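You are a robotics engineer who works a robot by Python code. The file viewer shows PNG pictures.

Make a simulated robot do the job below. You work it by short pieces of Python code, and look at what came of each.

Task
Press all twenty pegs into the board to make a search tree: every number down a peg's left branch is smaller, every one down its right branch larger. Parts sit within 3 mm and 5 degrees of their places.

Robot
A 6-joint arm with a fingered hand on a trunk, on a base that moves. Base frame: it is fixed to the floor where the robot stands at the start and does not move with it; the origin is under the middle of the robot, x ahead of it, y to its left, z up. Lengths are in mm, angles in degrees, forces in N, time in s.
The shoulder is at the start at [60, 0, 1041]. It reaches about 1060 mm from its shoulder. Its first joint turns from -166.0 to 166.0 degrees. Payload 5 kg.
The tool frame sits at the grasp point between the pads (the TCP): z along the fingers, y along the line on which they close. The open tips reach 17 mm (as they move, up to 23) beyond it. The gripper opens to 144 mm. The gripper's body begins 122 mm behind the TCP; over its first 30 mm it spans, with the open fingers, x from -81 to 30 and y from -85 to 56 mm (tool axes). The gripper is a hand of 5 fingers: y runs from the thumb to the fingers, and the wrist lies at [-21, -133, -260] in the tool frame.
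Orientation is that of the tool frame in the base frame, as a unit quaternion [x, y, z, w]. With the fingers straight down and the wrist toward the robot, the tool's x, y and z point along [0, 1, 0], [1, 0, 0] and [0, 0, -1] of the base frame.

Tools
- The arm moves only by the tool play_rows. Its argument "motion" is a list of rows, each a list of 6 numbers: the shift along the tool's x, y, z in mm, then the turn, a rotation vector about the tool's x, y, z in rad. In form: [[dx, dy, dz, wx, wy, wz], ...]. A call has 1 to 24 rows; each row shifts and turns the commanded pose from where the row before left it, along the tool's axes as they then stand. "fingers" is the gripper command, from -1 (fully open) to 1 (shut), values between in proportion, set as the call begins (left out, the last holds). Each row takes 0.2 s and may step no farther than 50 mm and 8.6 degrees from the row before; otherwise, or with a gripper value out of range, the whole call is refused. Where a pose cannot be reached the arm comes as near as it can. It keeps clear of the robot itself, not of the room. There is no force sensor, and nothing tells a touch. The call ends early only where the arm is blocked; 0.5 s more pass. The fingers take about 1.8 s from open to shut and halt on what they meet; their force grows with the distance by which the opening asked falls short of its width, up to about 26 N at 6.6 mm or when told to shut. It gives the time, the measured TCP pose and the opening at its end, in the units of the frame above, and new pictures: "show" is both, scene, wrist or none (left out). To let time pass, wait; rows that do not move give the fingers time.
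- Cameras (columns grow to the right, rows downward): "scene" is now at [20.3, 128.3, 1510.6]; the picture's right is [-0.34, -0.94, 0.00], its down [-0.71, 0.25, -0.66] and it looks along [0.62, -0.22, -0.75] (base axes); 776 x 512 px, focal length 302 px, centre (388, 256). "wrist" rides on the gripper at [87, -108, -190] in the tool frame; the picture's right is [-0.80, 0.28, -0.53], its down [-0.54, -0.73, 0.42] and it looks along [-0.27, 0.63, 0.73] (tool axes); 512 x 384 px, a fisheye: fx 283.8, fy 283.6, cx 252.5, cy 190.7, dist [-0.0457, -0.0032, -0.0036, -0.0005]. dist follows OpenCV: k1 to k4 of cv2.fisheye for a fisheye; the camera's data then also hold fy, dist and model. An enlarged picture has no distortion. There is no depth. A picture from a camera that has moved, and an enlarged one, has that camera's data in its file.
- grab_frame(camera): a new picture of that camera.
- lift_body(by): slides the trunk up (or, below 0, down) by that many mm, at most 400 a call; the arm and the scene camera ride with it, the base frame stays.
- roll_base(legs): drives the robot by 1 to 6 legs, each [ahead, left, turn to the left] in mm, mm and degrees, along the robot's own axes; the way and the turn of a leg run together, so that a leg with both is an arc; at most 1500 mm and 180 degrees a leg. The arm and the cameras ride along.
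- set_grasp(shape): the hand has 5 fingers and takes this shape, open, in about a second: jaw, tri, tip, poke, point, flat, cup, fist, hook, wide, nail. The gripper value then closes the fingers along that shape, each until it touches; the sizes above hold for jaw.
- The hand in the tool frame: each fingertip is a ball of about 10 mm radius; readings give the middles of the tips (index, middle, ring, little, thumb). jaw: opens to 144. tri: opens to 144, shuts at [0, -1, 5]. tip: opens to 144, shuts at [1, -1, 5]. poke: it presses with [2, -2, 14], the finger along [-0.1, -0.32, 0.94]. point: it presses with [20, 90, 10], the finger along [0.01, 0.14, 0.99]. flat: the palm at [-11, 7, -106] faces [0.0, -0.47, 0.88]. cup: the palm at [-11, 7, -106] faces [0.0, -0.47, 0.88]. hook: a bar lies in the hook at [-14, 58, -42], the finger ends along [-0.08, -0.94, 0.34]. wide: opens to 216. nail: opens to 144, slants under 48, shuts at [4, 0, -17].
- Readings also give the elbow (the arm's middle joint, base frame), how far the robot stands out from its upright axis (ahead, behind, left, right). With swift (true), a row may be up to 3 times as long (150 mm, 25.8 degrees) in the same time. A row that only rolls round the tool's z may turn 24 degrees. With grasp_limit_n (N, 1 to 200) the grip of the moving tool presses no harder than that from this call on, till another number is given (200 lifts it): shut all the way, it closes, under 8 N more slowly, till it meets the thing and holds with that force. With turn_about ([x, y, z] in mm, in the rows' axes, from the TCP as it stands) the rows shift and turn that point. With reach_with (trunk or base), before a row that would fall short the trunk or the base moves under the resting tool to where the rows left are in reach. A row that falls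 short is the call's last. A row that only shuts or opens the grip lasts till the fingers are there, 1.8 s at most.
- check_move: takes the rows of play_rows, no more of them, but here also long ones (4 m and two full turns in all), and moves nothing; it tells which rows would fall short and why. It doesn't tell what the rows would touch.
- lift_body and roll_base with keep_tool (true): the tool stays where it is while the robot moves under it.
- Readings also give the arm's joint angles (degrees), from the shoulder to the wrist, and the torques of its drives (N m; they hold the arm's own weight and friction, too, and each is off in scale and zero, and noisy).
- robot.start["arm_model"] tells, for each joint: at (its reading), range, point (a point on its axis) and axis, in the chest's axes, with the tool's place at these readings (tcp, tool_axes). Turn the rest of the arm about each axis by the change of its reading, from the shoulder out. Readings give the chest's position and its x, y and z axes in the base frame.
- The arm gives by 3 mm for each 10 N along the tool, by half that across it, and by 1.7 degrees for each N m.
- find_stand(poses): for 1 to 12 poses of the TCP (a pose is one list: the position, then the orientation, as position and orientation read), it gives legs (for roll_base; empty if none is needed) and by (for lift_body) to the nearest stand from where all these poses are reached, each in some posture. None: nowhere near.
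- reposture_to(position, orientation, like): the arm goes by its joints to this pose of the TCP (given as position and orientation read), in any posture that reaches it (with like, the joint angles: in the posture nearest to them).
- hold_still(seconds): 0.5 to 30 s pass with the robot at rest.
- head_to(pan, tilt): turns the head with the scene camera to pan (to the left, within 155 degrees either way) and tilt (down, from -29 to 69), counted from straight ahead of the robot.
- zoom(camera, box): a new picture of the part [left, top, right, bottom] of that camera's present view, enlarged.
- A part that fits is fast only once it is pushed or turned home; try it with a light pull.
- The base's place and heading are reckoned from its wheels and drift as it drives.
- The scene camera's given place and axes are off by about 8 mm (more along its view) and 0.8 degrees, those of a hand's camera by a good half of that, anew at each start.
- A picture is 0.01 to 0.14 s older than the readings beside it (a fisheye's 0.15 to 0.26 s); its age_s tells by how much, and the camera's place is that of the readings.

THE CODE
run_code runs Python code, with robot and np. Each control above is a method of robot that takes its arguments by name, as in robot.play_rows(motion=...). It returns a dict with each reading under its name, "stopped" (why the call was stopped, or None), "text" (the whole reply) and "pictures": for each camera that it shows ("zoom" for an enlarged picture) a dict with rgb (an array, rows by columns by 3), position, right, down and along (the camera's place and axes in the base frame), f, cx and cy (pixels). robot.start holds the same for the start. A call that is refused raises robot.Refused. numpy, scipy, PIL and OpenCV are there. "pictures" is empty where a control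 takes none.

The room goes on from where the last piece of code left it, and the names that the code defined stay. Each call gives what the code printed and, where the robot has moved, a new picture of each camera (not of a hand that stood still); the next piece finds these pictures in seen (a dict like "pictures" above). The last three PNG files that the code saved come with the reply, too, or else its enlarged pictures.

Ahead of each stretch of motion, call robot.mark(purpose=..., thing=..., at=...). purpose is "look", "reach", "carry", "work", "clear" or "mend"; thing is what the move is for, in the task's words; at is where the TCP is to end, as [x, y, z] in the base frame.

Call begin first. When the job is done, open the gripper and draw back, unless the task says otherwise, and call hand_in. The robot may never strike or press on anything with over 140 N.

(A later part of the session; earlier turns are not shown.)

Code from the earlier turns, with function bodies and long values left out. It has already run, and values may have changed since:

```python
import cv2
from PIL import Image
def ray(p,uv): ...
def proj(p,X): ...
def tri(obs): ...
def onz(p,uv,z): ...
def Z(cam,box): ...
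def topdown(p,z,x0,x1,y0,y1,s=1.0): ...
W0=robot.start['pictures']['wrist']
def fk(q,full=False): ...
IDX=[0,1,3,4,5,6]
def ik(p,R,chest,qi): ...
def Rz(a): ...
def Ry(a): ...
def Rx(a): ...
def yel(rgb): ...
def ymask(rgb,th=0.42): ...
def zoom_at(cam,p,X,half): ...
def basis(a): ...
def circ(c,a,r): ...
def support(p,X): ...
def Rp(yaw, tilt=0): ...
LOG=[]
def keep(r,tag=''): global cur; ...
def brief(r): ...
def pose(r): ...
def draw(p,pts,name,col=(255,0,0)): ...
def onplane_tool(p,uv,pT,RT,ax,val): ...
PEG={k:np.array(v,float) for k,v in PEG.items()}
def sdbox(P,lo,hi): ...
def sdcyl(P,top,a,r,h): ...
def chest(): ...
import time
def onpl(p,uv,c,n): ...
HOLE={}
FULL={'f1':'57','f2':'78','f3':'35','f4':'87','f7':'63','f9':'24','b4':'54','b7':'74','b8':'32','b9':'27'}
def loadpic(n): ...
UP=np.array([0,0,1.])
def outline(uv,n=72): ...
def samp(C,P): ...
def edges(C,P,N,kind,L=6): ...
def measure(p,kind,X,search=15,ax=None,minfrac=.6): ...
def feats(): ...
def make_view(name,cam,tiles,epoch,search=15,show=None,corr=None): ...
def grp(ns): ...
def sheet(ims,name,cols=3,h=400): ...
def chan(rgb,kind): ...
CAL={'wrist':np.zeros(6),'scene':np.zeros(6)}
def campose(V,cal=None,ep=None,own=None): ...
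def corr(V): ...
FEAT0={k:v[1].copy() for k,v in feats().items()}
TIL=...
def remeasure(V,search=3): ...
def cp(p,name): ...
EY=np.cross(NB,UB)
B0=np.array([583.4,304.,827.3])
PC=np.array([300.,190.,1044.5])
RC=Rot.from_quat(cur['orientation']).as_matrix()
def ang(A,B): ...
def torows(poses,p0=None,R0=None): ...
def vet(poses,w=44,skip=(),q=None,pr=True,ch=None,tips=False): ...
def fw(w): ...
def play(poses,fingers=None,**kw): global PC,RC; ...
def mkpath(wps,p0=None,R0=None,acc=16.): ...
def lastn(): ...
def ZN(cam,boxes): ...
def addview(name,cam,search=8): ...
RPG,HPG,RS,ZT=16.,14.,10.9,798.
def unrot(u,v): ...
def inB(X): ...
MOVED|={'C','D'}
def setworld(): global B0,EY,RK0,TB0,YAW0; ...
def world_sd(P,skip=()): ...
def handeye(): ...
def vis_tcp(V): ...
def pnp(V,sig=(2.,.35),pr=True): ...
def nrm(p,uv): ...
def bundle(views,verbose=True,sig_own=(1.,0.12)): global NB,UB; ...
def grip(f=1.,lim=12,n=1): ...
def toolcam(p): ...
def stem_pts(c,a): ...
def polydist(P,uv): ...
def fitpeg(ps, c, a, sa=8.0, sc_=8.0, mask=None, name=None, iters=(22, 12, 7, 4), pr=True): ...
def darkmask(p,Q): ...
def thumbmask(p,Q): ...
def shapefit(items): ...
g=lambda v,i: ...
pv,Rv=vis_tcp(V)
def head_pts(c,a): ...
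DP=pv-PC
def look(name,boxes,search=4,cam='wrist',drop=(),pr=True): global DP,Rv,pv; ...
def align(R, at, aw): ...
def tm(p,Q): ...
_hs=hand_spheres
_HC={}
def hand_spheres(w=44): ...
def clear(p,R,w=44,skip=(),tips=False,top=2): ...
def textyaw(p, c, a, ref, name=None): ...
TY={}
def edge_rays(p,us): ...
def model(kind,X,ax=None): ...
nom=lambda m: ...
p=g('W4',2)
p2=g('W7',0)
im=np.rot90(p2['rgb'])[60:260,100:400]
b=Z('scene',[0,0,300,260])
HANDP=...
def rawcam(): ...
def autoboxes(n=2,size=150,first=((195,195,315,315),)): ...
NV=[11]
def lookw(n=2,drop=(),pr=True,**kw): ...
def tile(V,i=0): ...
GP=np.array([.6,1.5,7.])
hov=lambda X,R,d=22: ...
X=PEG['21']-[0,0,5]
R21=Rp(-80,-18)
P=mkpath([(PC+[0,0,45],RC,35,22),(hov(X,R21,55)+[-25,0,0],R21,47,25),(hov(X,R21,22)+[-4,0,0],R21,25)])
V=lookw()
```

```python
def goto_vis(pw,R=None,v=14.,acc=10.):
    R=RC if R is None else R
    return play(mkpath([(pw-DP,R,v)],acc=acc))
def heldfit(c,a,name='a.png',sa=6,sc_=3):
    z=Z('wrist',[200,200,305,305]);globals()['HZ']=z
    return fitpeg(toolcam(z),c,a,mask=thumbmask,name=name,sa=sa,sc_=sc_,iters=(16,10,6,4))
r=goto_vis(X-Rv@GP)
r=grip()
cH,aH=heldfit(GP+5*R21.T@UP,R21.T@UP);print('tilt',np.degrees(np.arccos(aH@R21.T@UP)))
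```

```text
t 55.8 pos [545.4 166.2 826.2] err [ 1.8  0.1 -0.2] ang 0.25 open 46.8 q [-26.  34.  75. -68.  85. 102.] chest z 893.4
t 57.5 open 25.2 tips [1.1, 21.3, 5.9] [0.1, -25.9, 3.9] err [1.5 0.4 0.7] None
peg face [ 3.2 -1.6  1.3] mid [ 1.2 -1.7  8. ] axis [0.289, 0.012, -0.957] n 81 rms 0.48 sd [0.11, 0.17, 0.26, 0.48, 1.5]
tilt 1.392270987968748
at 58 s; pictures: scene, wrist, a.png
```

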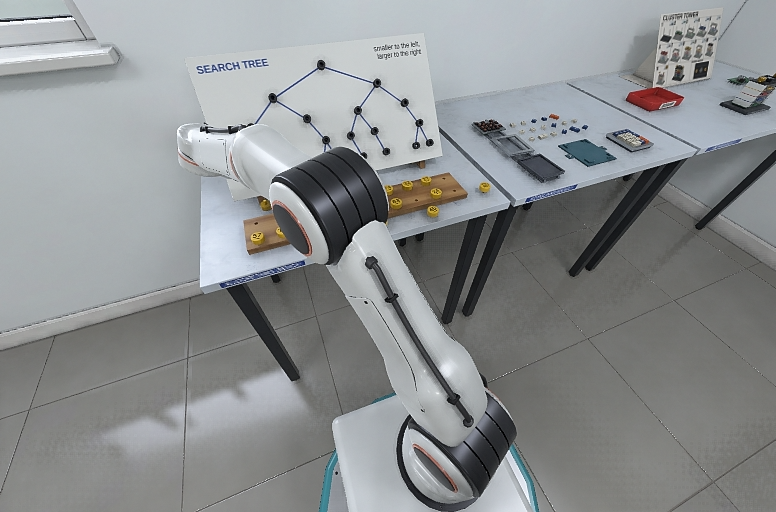

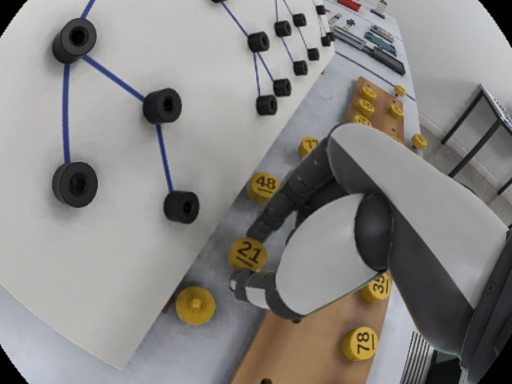

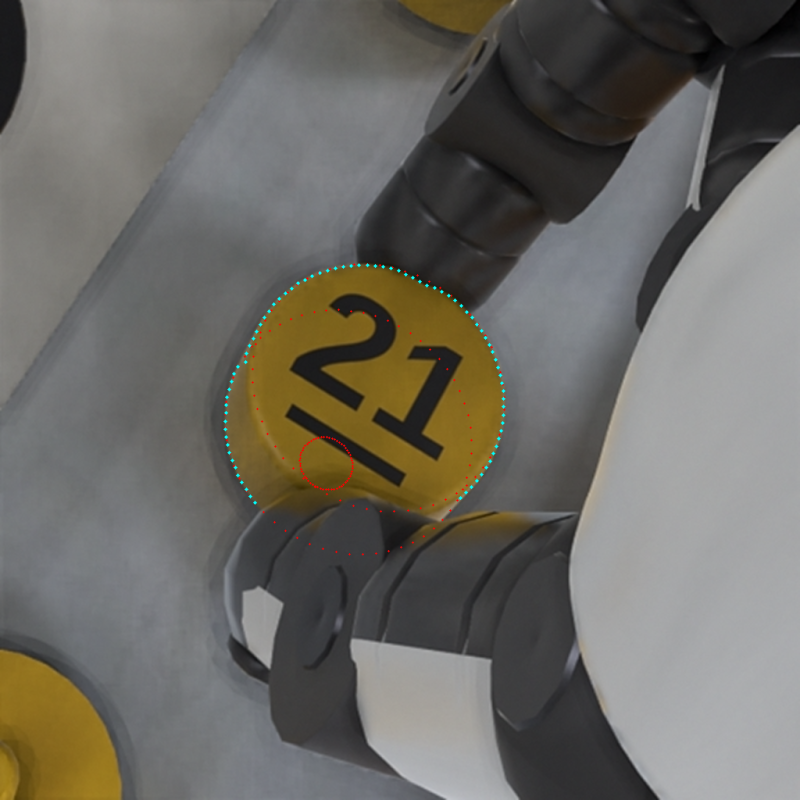

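```python
def blendaxis(aH,R,lim=2.):
    # trust the upright stance unless the fit shows a clear lean
    u=R.T@UP;d=np.degrees(np.arccos(np.clip(aH@u,-1,1)));a=u+(aH-u)*(.5 if d<lim else .9);return a/np.linalg.norm(a)
def take(k):
    MOVED.add(k);PEG.pop(k,None)
    for h in [h for h,v in FULL.items() if v==k]:del FULL[h];FEAT0.setdefault('h'+h,HOLE[h].copy())
take('21');aH=blendaxis(aH,RC)
R=align(Rp(-15,-18),aH,UP);H=HOLE['b3']
P=mkpath([(PC+[-6,0,30],RC,30,15),(H+[0,0,26+26]-R@cH,R,47,10),(H+[0,0,26+5]-R@cH-[1,0,0],R,14)]);vet(P,w=30);print(clear(H+[0,0,15]-R@cH,R,46))
robot.mark(purpose='carry',thing='peg 21, out of the way into the rack',at=(H+[0,0,15]-R@cH).round().tolist())
r=play(P)
def look_held(target,name='a.png',n=2):
    global cH,aH
    V=lookw(n)
    c,a=fitpeg(toolcam(loadpic(TIL[V['name']][0])),cH,aH,mask=thumbmask,name=name,sa=1.5,sc_=2,iters=(10,6,4))
    cH,aH=c,a;e=pv+Rv@(c-26*a)-target;print('stem tip - target',e,'axis',(Rv@a).round(3).tolist());return e
e=look_held(H)
```

```text
12 rows; ik err 0.0 max dq [ 3.  4.  6. 13.  9. 17.] min|J6| 27 end [ -8.   9. 107. -10.  27.  25.] 
   clear [(18.5, '35', 'tip', 11), (22.0, 'rack', 'idx', 11), (24.6, 'B', 'nail', 0), (27.1, '48', 'iDIP', 0)]
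[(5.8, '35', 'thumb'), (9.6, 'rack', 'idx')]
t 60.4 pos [487.  130.2 850.3] err [-0.1  0.1  1. ] ang 0.36 open 24.9 q [ -8.   9. 107.  -9.  27.  24.] chest z 893.4
pnp 12 rms 0.22 [0.77, 2.01, 1.76, -0.55, 0.12, 0.05] sd [0.2, 0.13, 0.26, 0.02, 0.05, 0.02]
vis [487.4 129.1 851.2] DP [ 0.4 -0.9  1.9] dR [-0.1, 0.2, -0.04] ['hb1', 'hb2', 'p57', 'p78', 'sLR', 'sLRR', 'sRL', 'sRLL', 'sRLR', 'sRR', 'sRRR', 'sR']
peg face [ 3.3 -1.5  1.3] mid [ 1.2 -1.5  8. ] axis [0.293, 0.004, -0.956] n 81 rms 0.51 sd [0.11, 0.16, 0.26, 0.44, 1.1]
stem tip - target [-0.5 -0.8  6.9] axis [0.0, -0.003, 1.0]
at 60 s; pictures: scene, wrist, a.png
```

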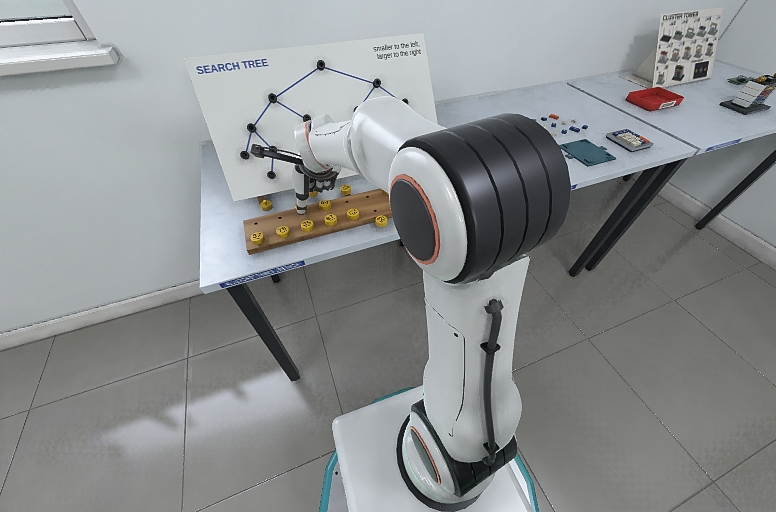

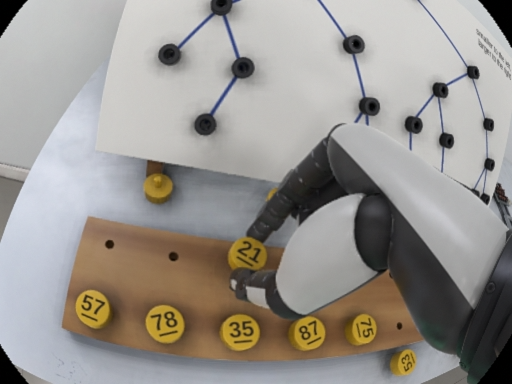

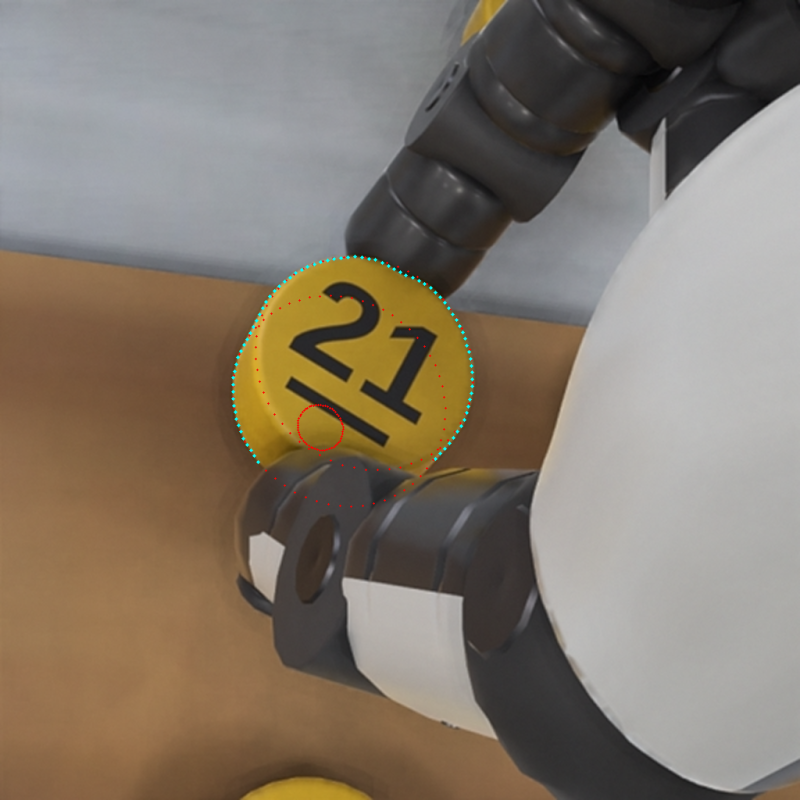

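```python
def lower_in(e,depth=9.5):
    p0=PC.copy();lat=-np.r_[e[:2],0];zs=[min(2.5,e[2]),0.,-4.5,-depth]
    return play([(p0+lat+[0,0,z-e[2]],RC) for z in zs])
def seated_rack(k,h,ty):
    PEG[k]=HOLE[h]+[0,0,14.1];FULL[h]=k;TY[k]=ty;FEAT0['p'+k]=PEG[k].copy();MOVED.discard(k)
r=lower_in(e)
e2=look_held(H,n=1)
if np.hypot(*e2[:2])<1.6 and e2[2]<-5:
    robot.mark(purpose='clear',thing='peg 21',at=(PC+[0,0,35]).round().tolist());r=grip(fw(44));seated_rack('21','b3',-25.6)
```

```text
t 61.5 pos [487.3 129.  836. ] err [-0.3 -1.9  3. ] ang 0.54 open 24.9 q [ -8.  10. 108.  -8.  25.  25.] chest z 893.4
pnp 4 rms 0.20 [-0.54, 0.66, 3.07, 0.12, -0.15, -0.03] sd [0.97, 0.99, 0.73, 0.23, 0.24, 0.12]
vis [488.2 130.9 838.1] DP [ 0.6 -0.   5.2] dR [0.53, -0.21, -0.07] ['hb1', 'hb2', 'p57', 'p78']
peg face [ 3.7 -1.5  1.3] mid [ 1.5 -1.6  8. ] axis [0.31, 0.006, -0.951] n 81 rms 0.50 sd [0.11, 0.16, 0.26, 0.43, 1.12]
stem tip - target [ 0.3  1.2 -6.1] axis [-0.001, 0.002, 1.0]
t 63.0 open 51.3 tips [-0.2, 32.8, 5.4] [-0.1, -38.5, 3.6] err [0.5 0.3 2.5] None
at 63 s; pictures: scene, wrist, a.png
```

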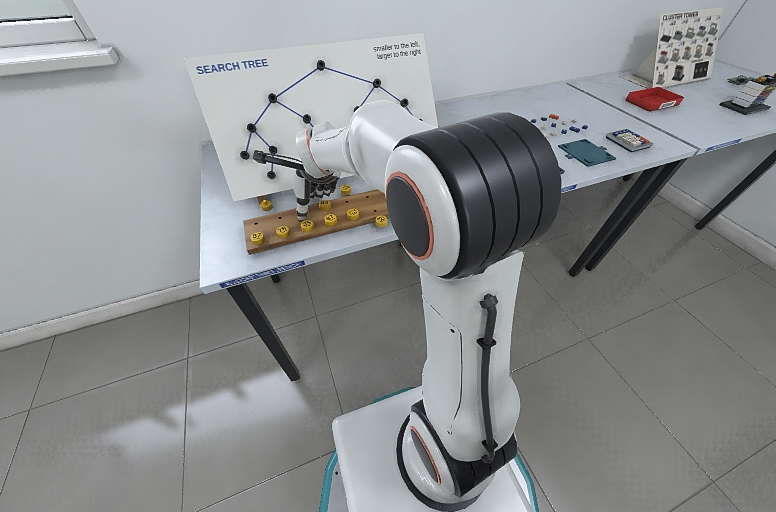

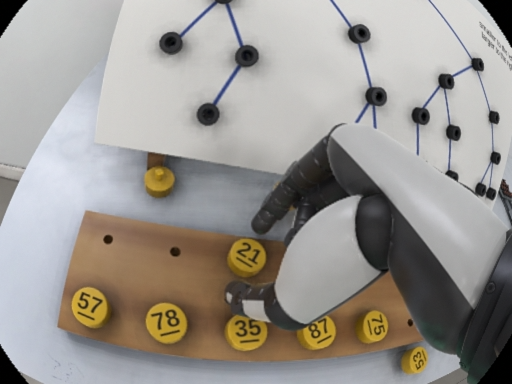

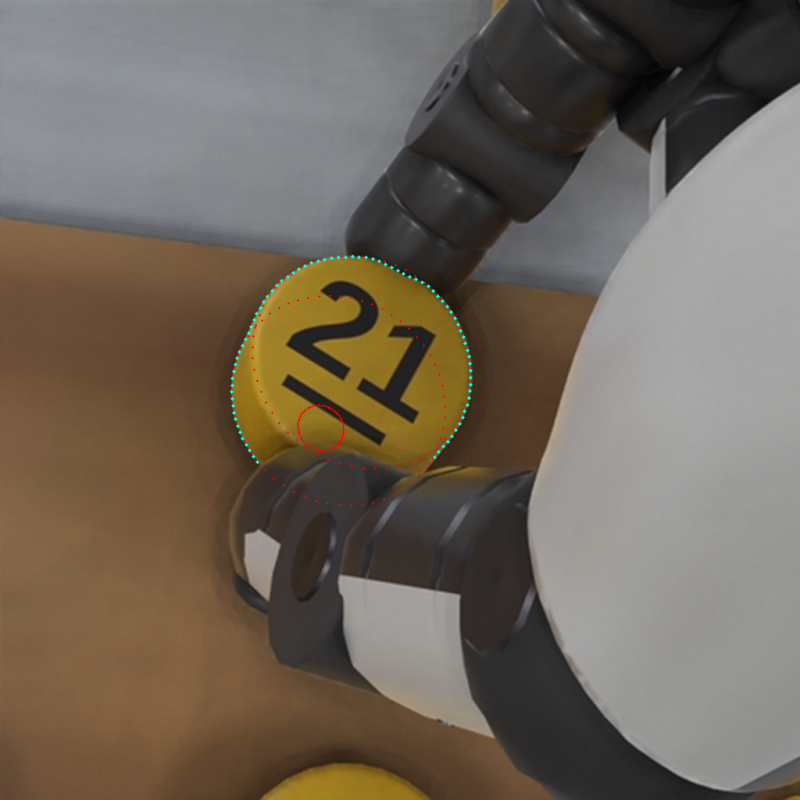

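```python
for tag,r in LOG[3:]:print(r['time_s'],r['position'],r['opening'],np.array(r['joint torques'])[IDX].round(1))
V=lookw(2)
b=zoom_at('scene',seen['scene'],PEG['21'],20);Image.fromarray(b['rgb']).save('b.png')
z=tile(V);Image.fromarray(z['rgb']).resize((1024,1024),Image.BICUBIC).save('a.png')
print(fitpeg(z,PEG['21'],UP,mask=thumbmask,sa=.5)[0]-PEG['21'])
```

```text
26.1 [348.4, -5.8, 866.1] 51.2 [  0.1 -14.3 -15.3  -1.7   0.2   0. ]
27.4 [347.9, 2.8, 815.5] 51.2 [  0.3 -15.4 -13.6  -1.6   0.8   0.1]
28.0 [348.6, 0.1, 814.6] 51.7 [ -0.1 -14.  -12.1  -1.2   0.9   0.1]
29.9 [347.8, -1.6, 814.9] 25.8 [ -0.1 -13.  -11.9  -0.8   0.8   0.2]
34.1 [460.3, -3.7, 847.5] 26.1 [ -0.2 -27.  -14.2   2.5   1.3  -0.2]
35.2 [460.3, -5.0, 835.6] 26.1 [ -0.2 -27.4 -13.9   2.3   1.4  -0.2]
36.9 [460.2, -5.0, 835.8] 45.2 [ -0.2 -26.9 -13.9   2.2   1.2  -0.3]
40.9 [461.4, 9.0, 838.1] 46.6 [  0.1 -24.6 -14.8  -2.1   0.2  -0. ]
42.6 [461.4, 9.2, 838.1] 30.2 [ -0.2 -25.  -14.4  -2.2   0.3   0.1]
46.7 [427.6, -1.6, 851.9] 29.8 [ -0.4 -28.5 -13.8   2.7   2.   -0.2]
47.5 [425.2, 2.7, 845.9] 29.8 [ -0.  -29.6 -13.6   2.8   1.8  -0.2]
48.7 [427.8, 1.0, 834.4] 29.8 [ -0.5 -28.  -13.6   2.6   1.7  -0.2]
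50.2 [426.7, 0.8, 835.0] 50.6 [ -0.2 -27.8 -13.    2.4   1.3  -0.3]
54.9 [545.6, 167.0, 850.5] 46.8 [ -0.  -32.4 -14.5  -2.4  -0.8  -0.2]
55.8 [545.4, 166.2, 826.2] 46.8 [ -0.1 -33.  -14.7  -2.4  -0.5  -0.1]
57.5 [545.1, 166.5, 827.1] 25.2 [ -0.1 -32.4 -14.6  -2.4  -0.5  -0.1]
60.4 [487.0, 130.2, 850.3] 24.9 [ -0.2 -24.7 -16.    0.   -2.2  -0.1]
61.5 [487.3, 129.0, 836.0] 24.9 [ -0.1 -22.5 -14.8   0.   -2.1  -0.2]
63.0 [488.1, 131.2, 835.5] 51.3 [ -0.5 -22.1 -13.5  -0.2  -1.5  -0.3]
pnp 14 rms 0.38 [0.77, 0.54, -0.72, -0.03, -0.02, -0.11] sd [0.12, 0.11, 0.21, 0.02, 0.03, 0.02]
vis [488.3 130.4 836.5] DP [ 0.8 -0.5  3.5] dR [0.42, 0.11, -0.15] ['p21', 'hb1', 'hb2', 'p57', 'p78', 'sLR', 'sLRR', 'sT', 'sRL', 'sRLL', 'sRLR', 'sRR', 'sRRR', 'sR']
peg face [487.8 134.1 832.5] mid [487.8 134.1 825.5] axis [0.002, -0.0, 1.0] n 78 rms 0.25 sd [0.16, 0.07, 0.3, 0.46, 0.36]
[0.4 0.3 0.4]
at 63 s; pictures: b.png, a.png
```

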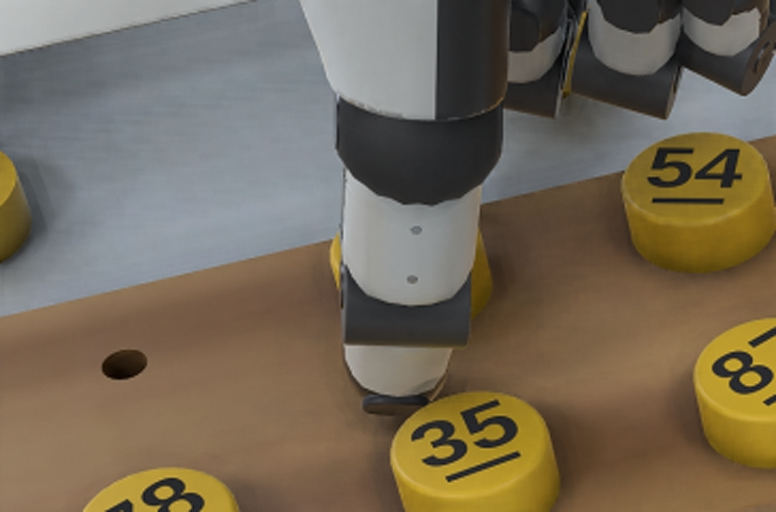

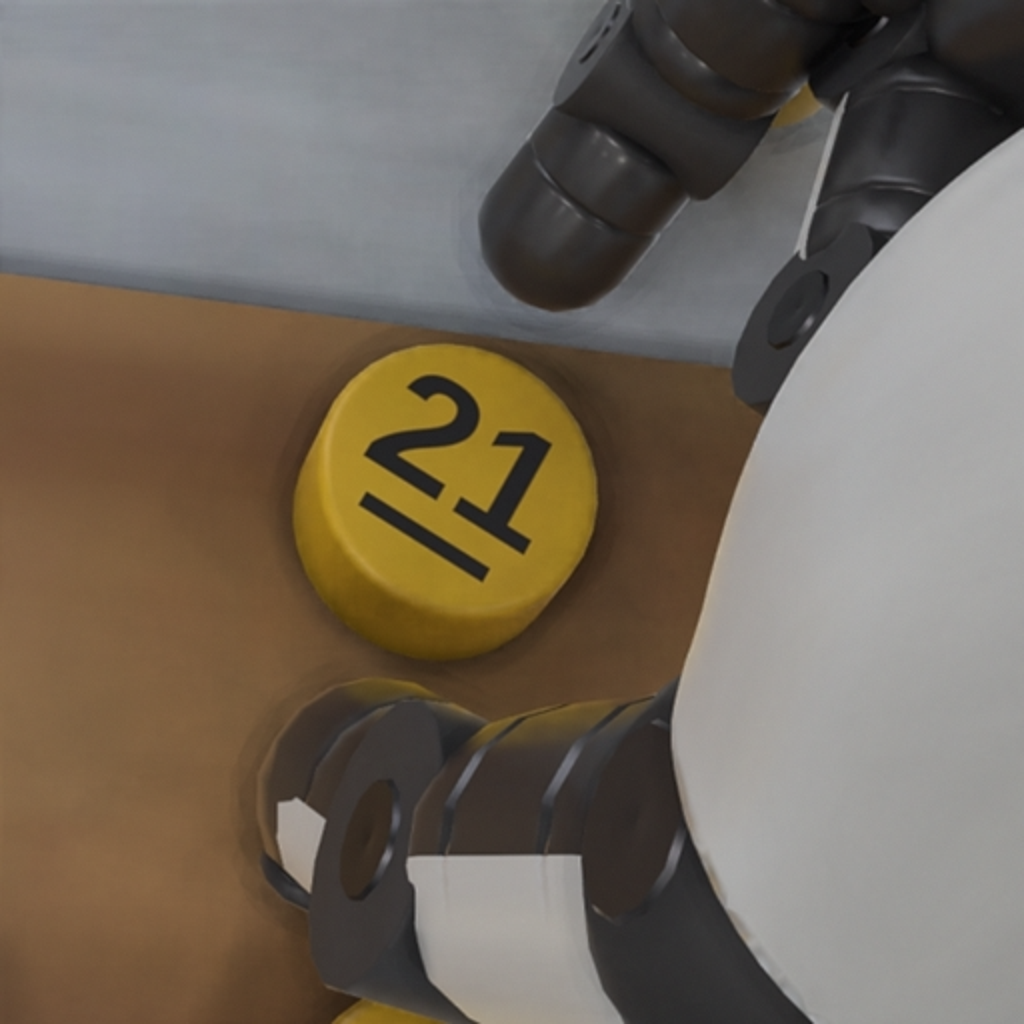

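```python
_hs0=_hs
def _hs(w):
    S,nm=_hs0(w);S=S.copy();S[1]=[0,S[1,1]-.5,S[1,2]+2,12.2];S[0,2]+=1.5;return S,nm
_HC.clear()
GP=np.array([.6,0,7.]);pB=np.r_[PEG['B'][:2],ZT+12.3]
for yaw in(-85,-95,-105):
    R=Rp(yaw,-30);print(yaw,clear(pB-R@GP,R,46,['B'],top=4,tips=True),ik(pB-R@GP,R,chest(),[-25,20,0,100,-70,70,110])[0][IDX].round())
RBp=Rp(-92,-30)
P=mkpath([(PC+[0,0,35],RC,30,17),(hov(pB,RBp,55)+[-16,0,0],RBp,47,15),(hov(pB,RBp,28)+[-8,0,0],RBp,20)]);vet(P,w=46,skip=['21'])
robot.mark(purpose='reach',thing='peg lying stem up by the board',at=(pB-RBp@GP).round().tolist())
r=play(P,fingers=fw(46))
V=lookw()
cB,aB=fitpeg(tile(V),np.r_[PEG['B'][:2],ZT],-UP,mask=thumbmask,sa=.5,name='a.png');print(PEG['B'])
```

```text
-85 [(0.0, 'table', 'tip'), (9.3, 'rack', 'little'), (12.3, 'board', 'iDIP'), (12.7, 'foot', 'tip')] [-33.  38.  73. -74.  84. 122.]
-95 [(0.0, 'table', 'tip'), (8.3, 'foot', 'tip'), (9.3, 'rack', 'little'), (11.0, 'board', 'thumb')] [-33.  45.  63. -77.  98. 120.]
-105 [(0.0, 'table', 'tip'), (3.4, 'board', 'tIP'), (3.8, 'foot', 'tip'), (9.3, 'rack', 'little')] [-34.  53.  49. -82. 113. 115.]
13 rows; ik err 0.0 max dq [ 4.  5.  8. 16. 10. 22.] min|J6| 25 end [-34.  40.  66. -76.  96. 118.] 
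   clear [(10.3, '35', 'tip', 0), (13.1, 'board', 'tip', 12), (18.7, 'foot', 'tip', 12), (19.4, 'B', 'tip', 12)]
t 66.3 pos [553.3 229.  845.1] err [ 1.6 -0.3 -1. ] ang 0.20 open 45.7 q [-34.  40.  66. -76.  96. 118.] chest z 893.4
pnp 24 rms 0.48 [-0.13, 1.37, 4.65, 0.11, 0.09, -0.23] sd [0.17, 0.12, 0.17, 0.01, 0.02, 0.02]
vis [551.5 229.8 850.5] DP [-0.2  0.5  4.3] dR [0.16, 0.09, -0.26] ['sLRRL', 'sLRRR', 'sRLL', 'sRLLR', 'sRLR', 'sRLRR', 'sRRR', 'sRRRL', 'hb6', 'hf8', 'hb10', 'hf10', 'p63', 'p24', 'p74', 'p32', 'p27', 'p72', 'p45', 'p83', 'sLLL', 'sLL', 'sLLR', 'sLLRL']
peg face [563.7 229.5 800.8] mid [563.7 229.5 807.8] axis [-0.006, -0.001, -1.0] n 60 rms 0.47 sd [0.08, 0.29, 0.56, 0.41, 0.47]
[563.8 229.2 814.3]
at 66 s; pictures: scene, wrist, a.png
```

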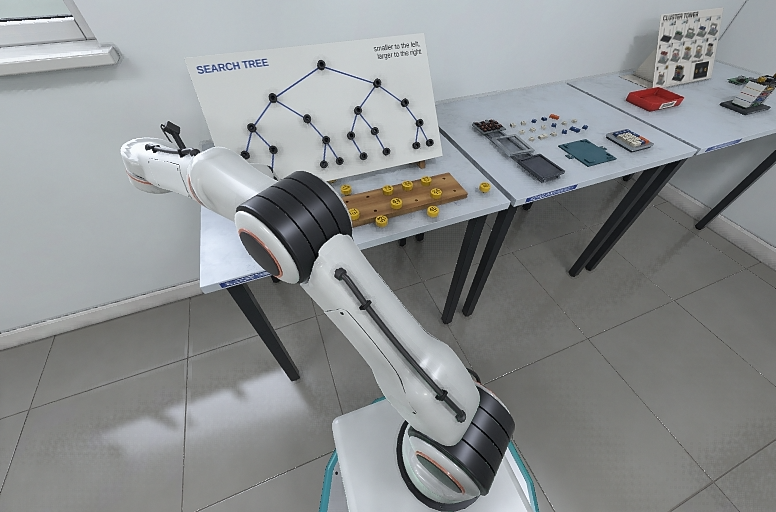

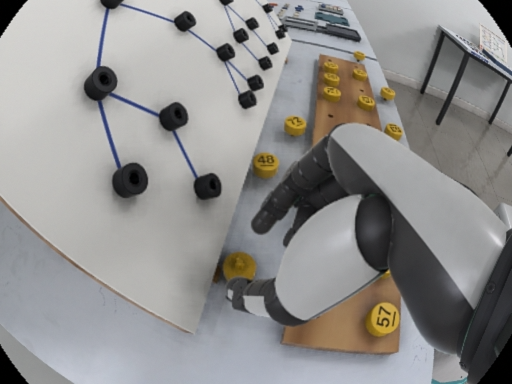

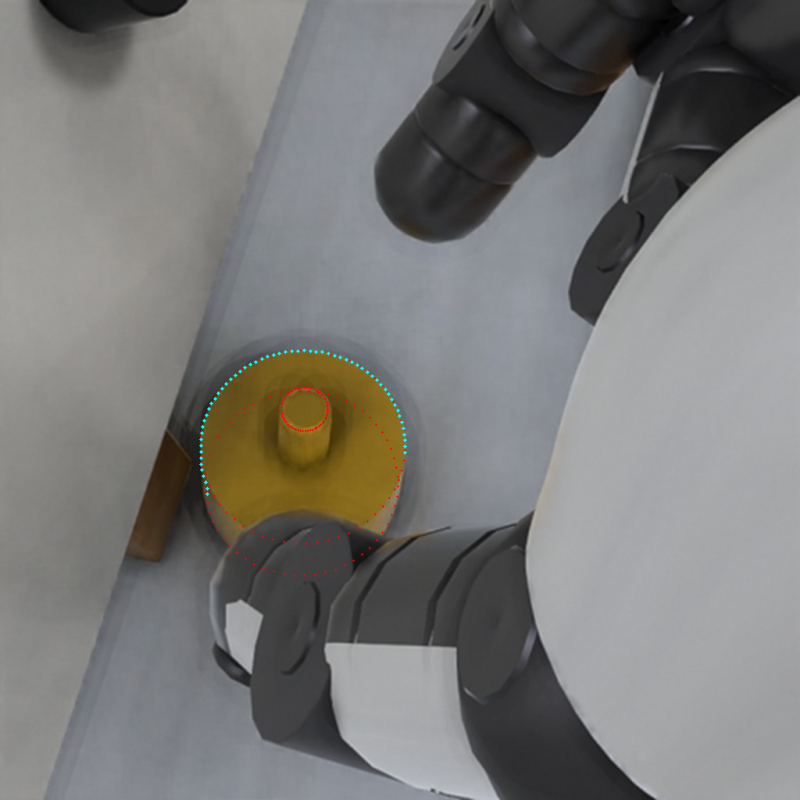

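```python
pB=np.r_[PEG['B'][:2],ZT+12.]
r=play(mkpath([(pB+[-2,0,12]-Rv@GP-DP,RC,14,6),(pB-Rv@GP-DP,RC,8)],acc=10))
r=grip()
print(r['joint torques'])
cH,aH=heldfit(GP-12*RC.T@UP,-RC.T@UP);print('tilt',np.degrees(np.arccos(-aH@RC.T@UP)),'pinch above face',(GP-cH)@(-aH))
```

```text
t 67.4 pos [561.3 229.5 817.9] err [1.3 0.7 4.4] ang 0.49 open 46.0 q [-33.  42.  67. -75.  93. 121.] chest z 893.6
t 68.1 open 35.8 tips [0.8, 29.3, 6.1] [1.7, -28.6, 5.8] err [0.5 1.4 4.2] None
[0.44, -28.24, -0.27, -10.84, -1.38, -0.16, -0.44]
peg face [-6.8  0.6 16.1] mid [-3.3  0.5 10.1] axis [-0.503, 0.004, 0.864] n 65 rms 0.51 sd [0.17, 0.27, 0.41, 0.61, 1.27]
tilt 0.3047284868264285 pinch above face 11.624613524876644
at 68 s; pictures: scene, wrist, a.png
```

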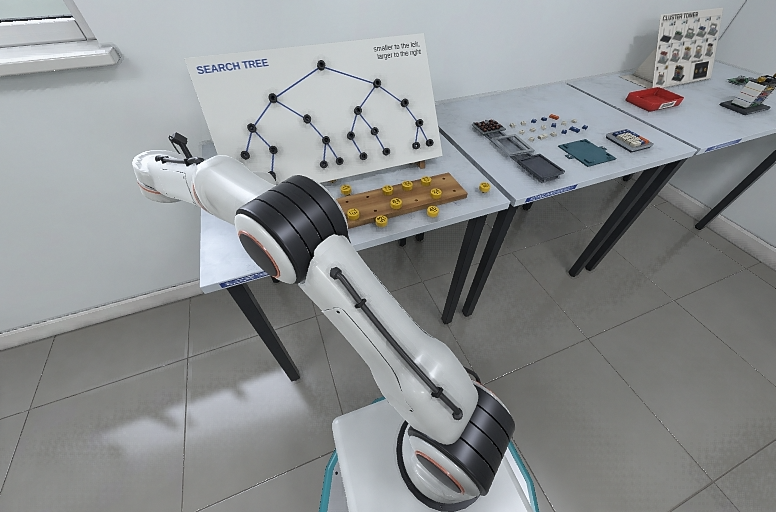

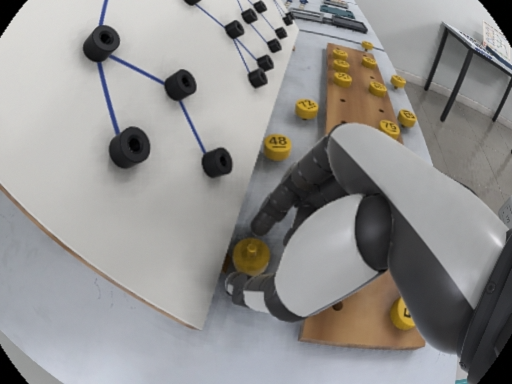

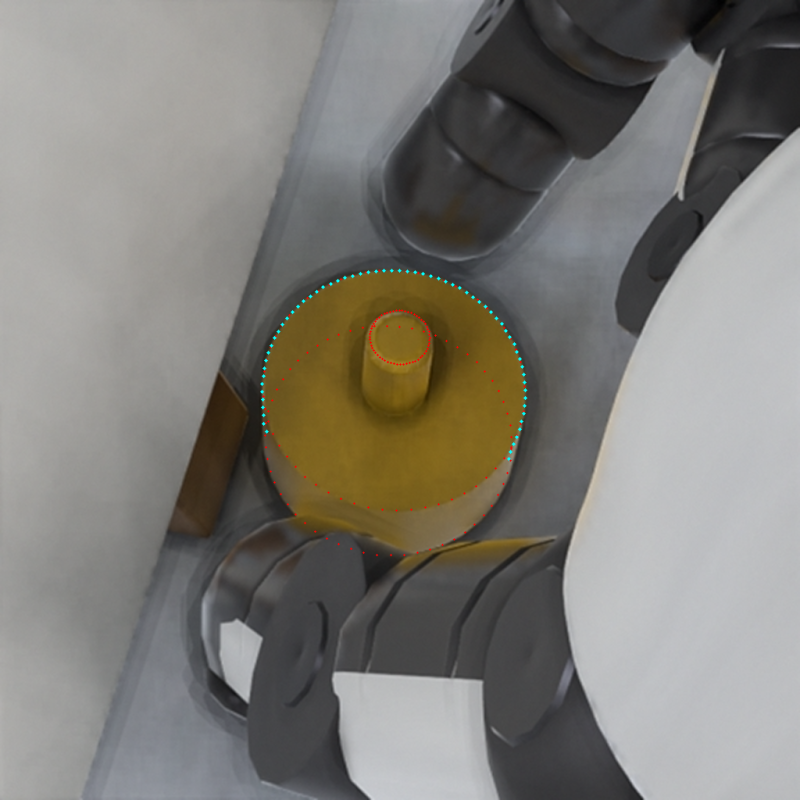

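```python
robot.mark(purpose='mend',thing='pinch on the stem-up peg',at=(PC+[0,0,4]).round().tolist())
r=play([(PC+[0,0,4.],RC)]*1+[(PC+[0,0,4.],RC)]*3,fingers=1,grasp_limit_n=12)
print(r['fingertips'][0],r['fingertips'][4],r['joint torques'])
cH,aH=heldfit(cH,aH);print('tilt',np.degrees(np.arccos(-aH@RC.T@UP)),'pinch above face',(GP-cH)@(-aH))
```

```text
t 69.4 pos [561.  229.1 818.5] err [1.  0.3 1. ] ang 0.33 open 26.4 q [-33.  42.  67. -75.  93. 121.] chest z 893.4
[-0.3, 24.7, 5.2] [0.4, -23.5, 4.7] [0.39, -32.02, -0.05, -12.65, -2.06, -0.1, -0.33]
peg face [-7.9  2.1 15.4] mid [-4.4  2.   9.4] axis [-0.499, 0.01, 0.867] n 53 rms 0.56 sd [0.18, 0.28, 0.41, 0.68, 1.58]
tilt 0.5763534500121056 pinch above face 11.54779892979478
at 69 s; pictures: scene, wrist, a.png
```

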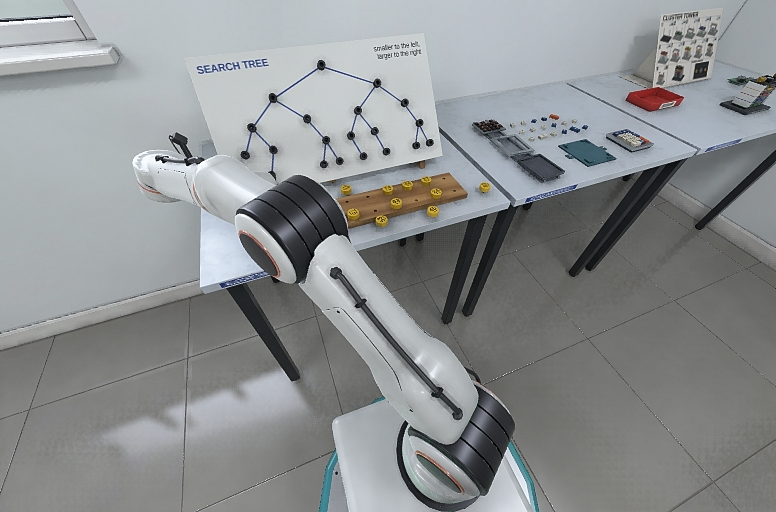

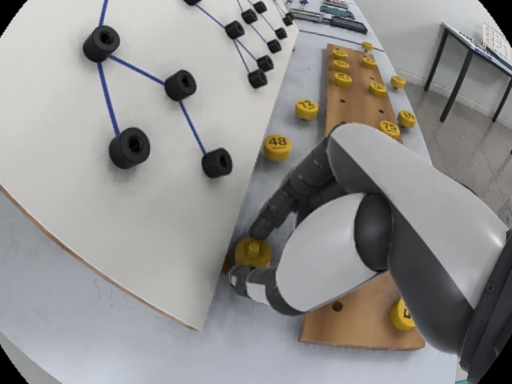

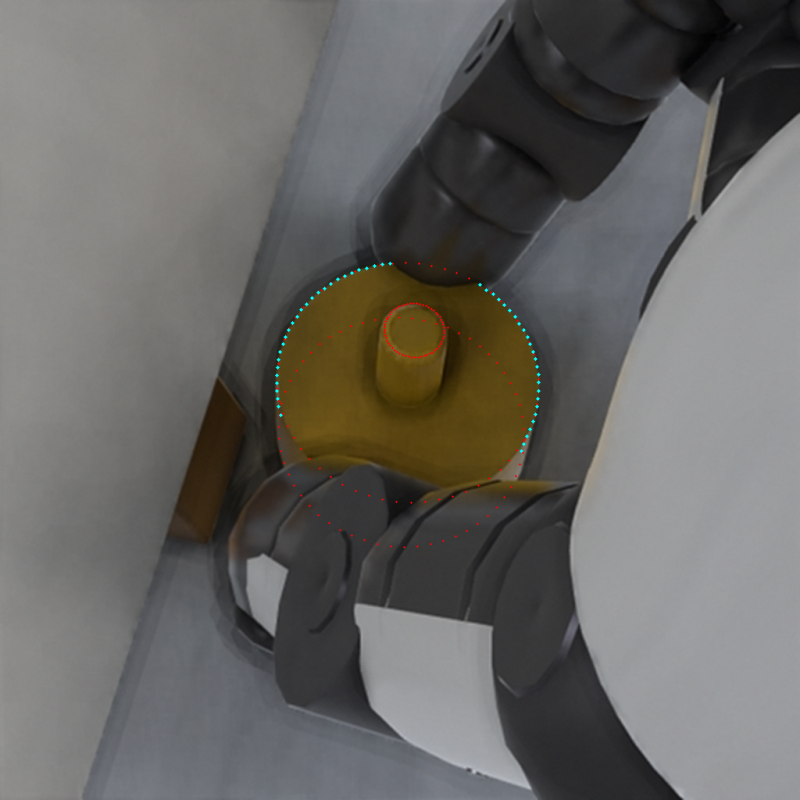

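```python
take('B');aH=blendaxis(-aH,RC)*-1;midH=cH-7*aH
for xy,yaw in[((520,345),20),((500,350),0),((470,365),0),((530,330),10),((510,355),10),((545,330),0)]:
    S_=np.array([*xy,ZT+16]);R1=Rp(yaw,60);R2=Rp(yaw,-40)
    print(xy,yaw,clear(S_-R1@midH,R1,30,top=2),clear(S_-R2@GP,R2,46,top=2),ik(S_-R1@midH,R1,chest(),[-40,20,0,100,-90,60,40])[0][IDX].round(),ik(S_-R2@GP,R2,chest(),[-20,20,0,100,20,60,0])[0][IDX].round())
```

```text
(520, 345) 20 [(6.4, 'table', 'idx'), (47.9, 'rack', 'thumb')] [(-7.2, 'board', 'little'), (1.3, 'foot', 'little')] [-48.  49.  64. -96.  82.  13.] [-11.  35.  83.  50.  49. -49.]
(500, 350) 0 [(6.4, 'table', 'idx'), (61.6, 'rack', 'idx')] [(3.4, 'rack', 'little'), (12.2, 'table', 'idx')] [ -49.   78.   12. -107.  119.  -18.] [-17.  23. 101.  67.  22. -37.]
(470, 365) 0 [(6.4, 'table', 'idx'), (74.0, 'rack', 'idx')] [(-3.2, 'rack', 'little'), (12.2, 'table', 'idx')] [ -51.   71.   26. -106.  119.  -11.] [-20.  20. 106.  72.  19. -39.]
(530, 330) 10 [(6.4, 'table', 'idx'), (34.9, 'board', 'tip')] [(-6.6, 'board', 'iPIP'), (-1.5, 'sLLRL', 'little')] [-46.  59.  48. -97.  95.   4.] [-12.  30.  90.  56.  38. -44.]
(510, 355) 10 [(6.4, 'table', 'idx'), (64.6, 'rack', 'thumb')] [(12.2, 'table', 'idx'), (14.6, 'board', 'ring')] [-49.  60.  45. -98.  99.   2.] [-15.  28.  93.  59.  35. -43.]
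(545, 330) 0 [(6.4, 'table', 'idx'), (24.2, 'board', 'tip')] [(-13.6, 'board', 'idx'), (1.8, 'sLLRL', 'little')] [ -45.   78.   12. -103.  112.  -16.] [-14.  28.  93.  60.  26. -34.]
at 69 s; pictures: none, as the robot has not moved
```

```python
def settle(P,n=1):return P+[P[-1]]*n
S_=np.array([510.,353,ZT+16]);R1=Rp(10,60);ax=R1@aH;R1=align(R1,aH,ax*[1,1,0]/np.linalg.norm(ax[:2]))
P=settle(mkpath([(PC+[-18,0,36],RC,28,18),(S_+[-10,-25,50]-Rp(-20,25)@midH,Rp(-20,25),47,60),(S_+[0,0,25]-R1@midH,R1,40,8),(S_+[0,0,8]-R1@midH,R1,14)]));vet(P,w=30)
robot.mark(purpose='carry',thing='stem-up peg, onto its rim to turn it over',at=(S_-R1@midH).round().tolist())
r=play(P)
V=lookw()
cH,aH=fitpeg(toolcam(tile(V)),cH,aH,mask=thumbmask,name='a.png',sa=1.5,sc_=2,iters=(10,6,4));midH=cH-7*aH
print('mid',pv+Rv@midH-S_,'axis',(Rv@aH).round(3).tolist())
```

```text
22 rows; ik err 0.0 max dq [ 1.  3.  5.  3.  3. 11.] min|J6| 93 end [-49.  59.  45. -98.  99.   2.] 
   clear [(11.9, 'foot', 'tip', 0), (12.2, 'board', 'tip', 0), (14.4, 'table', 'idx', 20), (35.5, 'rack', 'thumb', 4)]
t 74.0 pos [508.6 363.5 824.6] err [ 2.4  0.7 -0.4] ang 0.26 open 25.9 q [-49.  59.  45. -98.  99.   2.] chest z 893.4
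pnp 14 rms 0.36 [-0.37, -0.16, 5.61, 0.01, -0.13, 0.04] sd [0.32, 0.32, 0.3, 0.02, 0.03, 0.02]
vis [507.2 363.8 830. ] DP [1.1 1.  5. ] dR [0.17, 0.04, 0.11] ['sLRRL', 'sLRRR', 'sT', 'sRL', 'sRLL', 'sRLLR', 'sRLR', 'sRLRR', 'sRR', 'sRRR', 'sRRRL', 'sRRRR', 'sR', 'p48']
peg face [-8.4  3.1 16.3] mid [-4.8  2.9 10.3] axis [-0.502, 0.02, 0.864] n 60 rms 0.55 sd [0.17, 0.25, 0.36, 0.45, 1.09]
mid [ 2.1  0.2 13. ] axis [0.196, -0.981, 0.0]
at 74 s; pictures: scene, wrist, a.png
```

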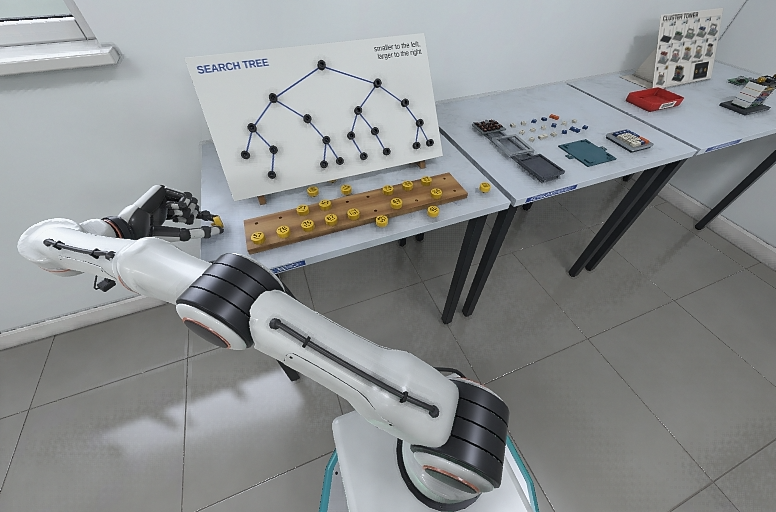

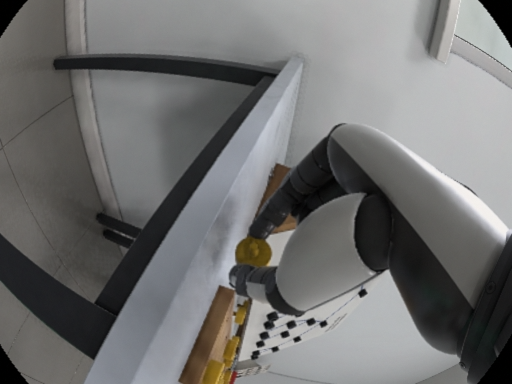

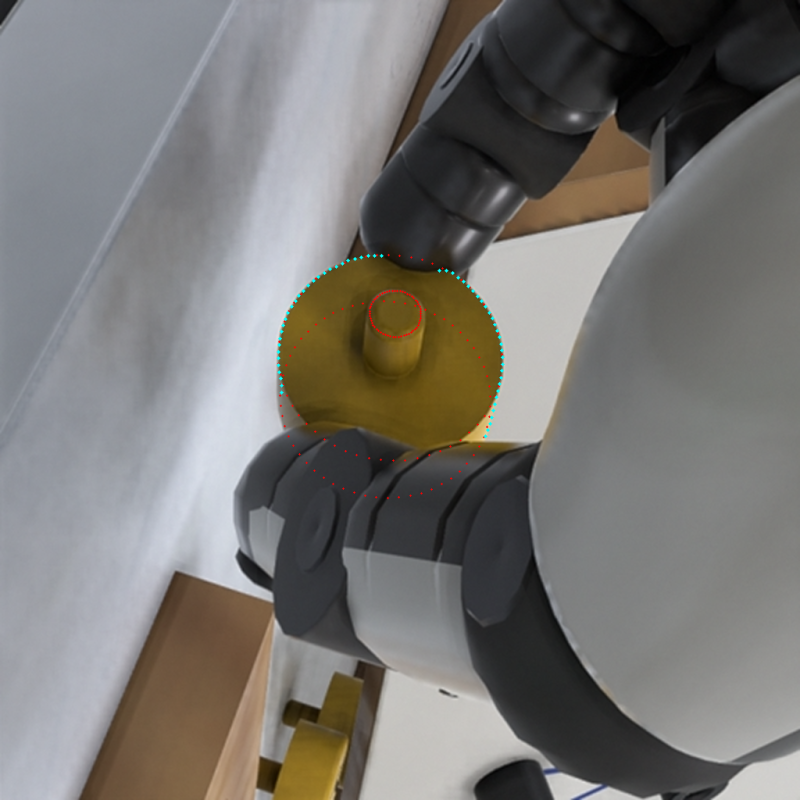

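```python
time.sleep(1.0)
r_=robot.grab_frame(camera='wrist');print(r_['text'],r_['pictures']['wrist']['age_s'],r_['pictures']['wrist']['position'],V['pos'])
Vw=lookw()
V2=look('S11',[[175,185,275,255],[235,55,440,200]],cam='scene')
c_,a_=fitpeg([tile(V2)],pv+Rv@cH,Rv@aH,sa=1,sc_=8,name='a.png');print('wrist says',pv+Rv@cH)
ps=tile(V2);im=ps['rgb'].copy()
for q in proj(ps,head_pts(pv+Rv@cH,Rv@aH))[::3]:cv2.circle(im,tuple(map(int,q)),1,(255,0,0),-1)
Image.fromarray(im).save('b.png')
Image.fromarray(np.rot90(Z('wrist',[200,20,340,230])['rgb'])).save('c.png')
```

```text
taken 0.222 [364.  549.4 843.8] [364.  549.4 843.8]
pnp 14 rms 0.36 [-0.37, -0.17, 5.61, 0.01, -0.13, 0.05] sd [0.32, 0.32, 0.3, 0.02, 0.03, 0.02]
vis [507.2 363.8 830. ] DP [1.1 1.  5. ] dR [0.17, 0.04, 0.11] ['sLRRL', 'sLRRR', 'sT', 'sRL', 'sRLL', 'sRLLR', 'sRLR', 'sRLRR', 'sRR', 'sRRR', 'sRRRL', 'sRRRR', 'sR', 'p48']
pnp 30 rms 0.23 [0.1, -0.06, -0.28, -0.01, -0.0, 0.01] sd [0.35, 0.62, 0.62, 0.02, 0.04, 0.03]
peg face [521.7 349.6 817.4] mid [519.9 356.4 817.8] axis [0.252, -0.966, -0.058] n 111 rms 1.28 sd [2.1, 0.66, 1.6, 0.17, 0.17]
wrist says [513.5 346.3 829. ]
at 74 s; pictures: a.png, b.png, c.png
```

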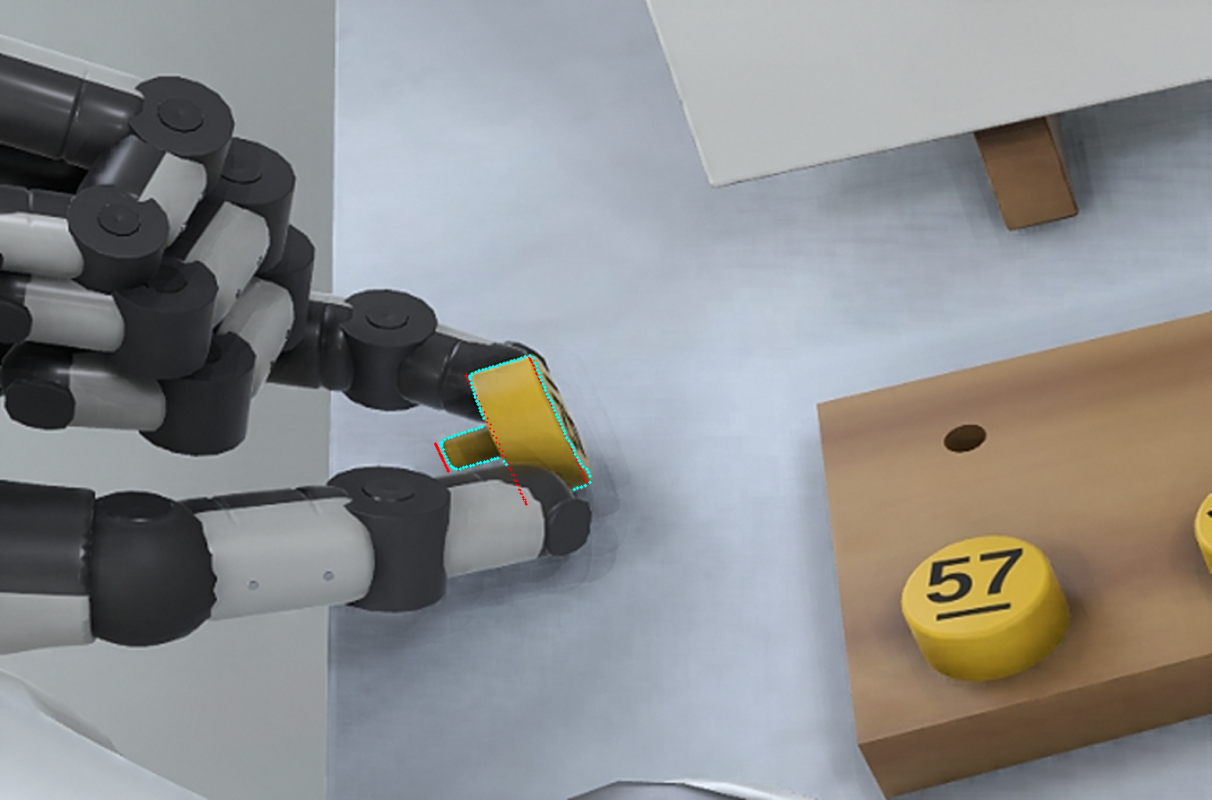

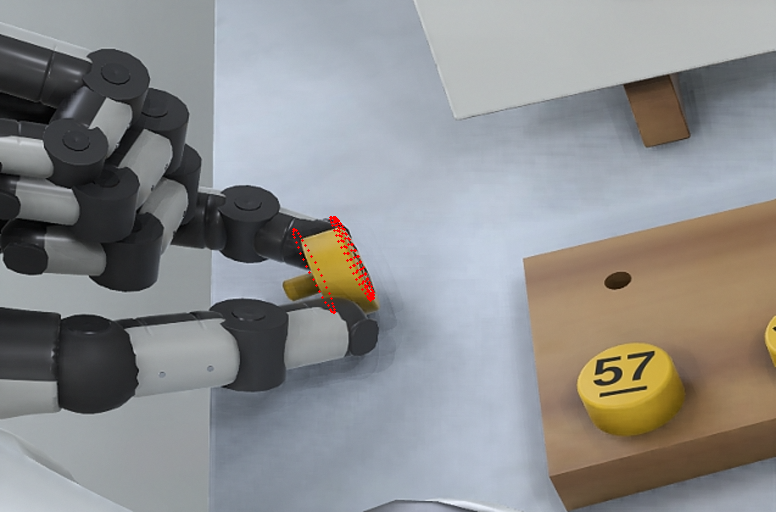

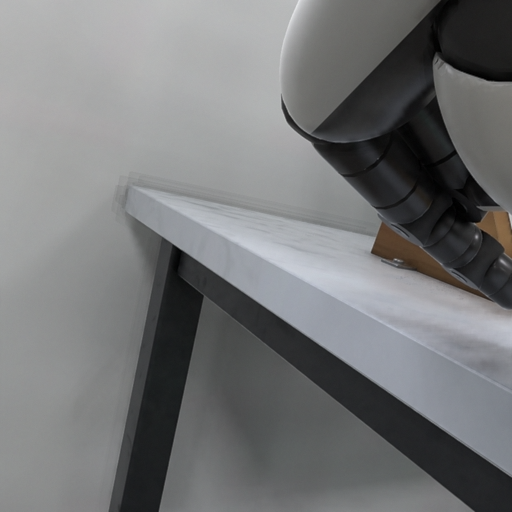

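```python
zf=cp(loadpic(lastn()),Vw['name']);print('gusset back corner',onpl(zf,unrot(372,252),B0-61*EY,EY),'slope pt',onpl(zf,unrot(383,221),B0-61*EY,EY),'table back-left',onpl(zf,unrot(131,185),TB0,EY))
def settle(P,n=3):return P+[P[-1]]*n
r=play([(PC+[0,0,-4.5],RC),(PC+[0,0,-7.2],RC),(PC+[0,0,-8.3],RC)])
robot.mark(purpose='reach',thing='the same peg, from its number side',at=S_.round().tolist())
r=grip(fw(46))
V=lookw()
c1,a1=fitpeg([tile(V)],pv+Rv@cH,Rv@aH,mask=thumbmask,name='a.png',sa=3,sc_=4)
```

```text
gusset back corner [808.5 256.  801.7] slope pt [803.7 255.8 832.1] table back-left [1006.5  422.5  799.8]
t 74.7 pos [507.6 364.5 816.3] err [ 1.4  1.7 -0.4] ang 0.49 open 25.9 q [-49.  59.  46. -97.  98.   3.] chest z 893.5
t 76.4 open 44.5 tips [-0.9, 34.4, 5.4] [-0.3, -35.5, 4.9] err [ 1.4  1.8 -0.7] None
pnp 10 rms 0.37 [1.6, -0.07, -0.64, -0.02, -0.07, -0.0] sd [0.46, 0.49, 0.41, 0.03, 0.04, 0.03]
vis [506.5 363.5 816.5] DP [ 0.3  0.8 -0.2] dR [0.43, 0.04, 0.03] ['sLRRR', 'sRL', 'sRLLR', 'sRLR', 'sRLRR', 'sRR', 'sRRR', 'sRRRL', 'sRRRR', 'sR']
peg face [515.2 346.1 815.7] mid [513.9 353.  816. ] axis [0.185, -0.982, -0.037] n 71 rms 0.49 sd [0.32, 0.35, 0.04, 0.44, 1.2]
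at 76 s; pictures: scene, wrist, a.png
```

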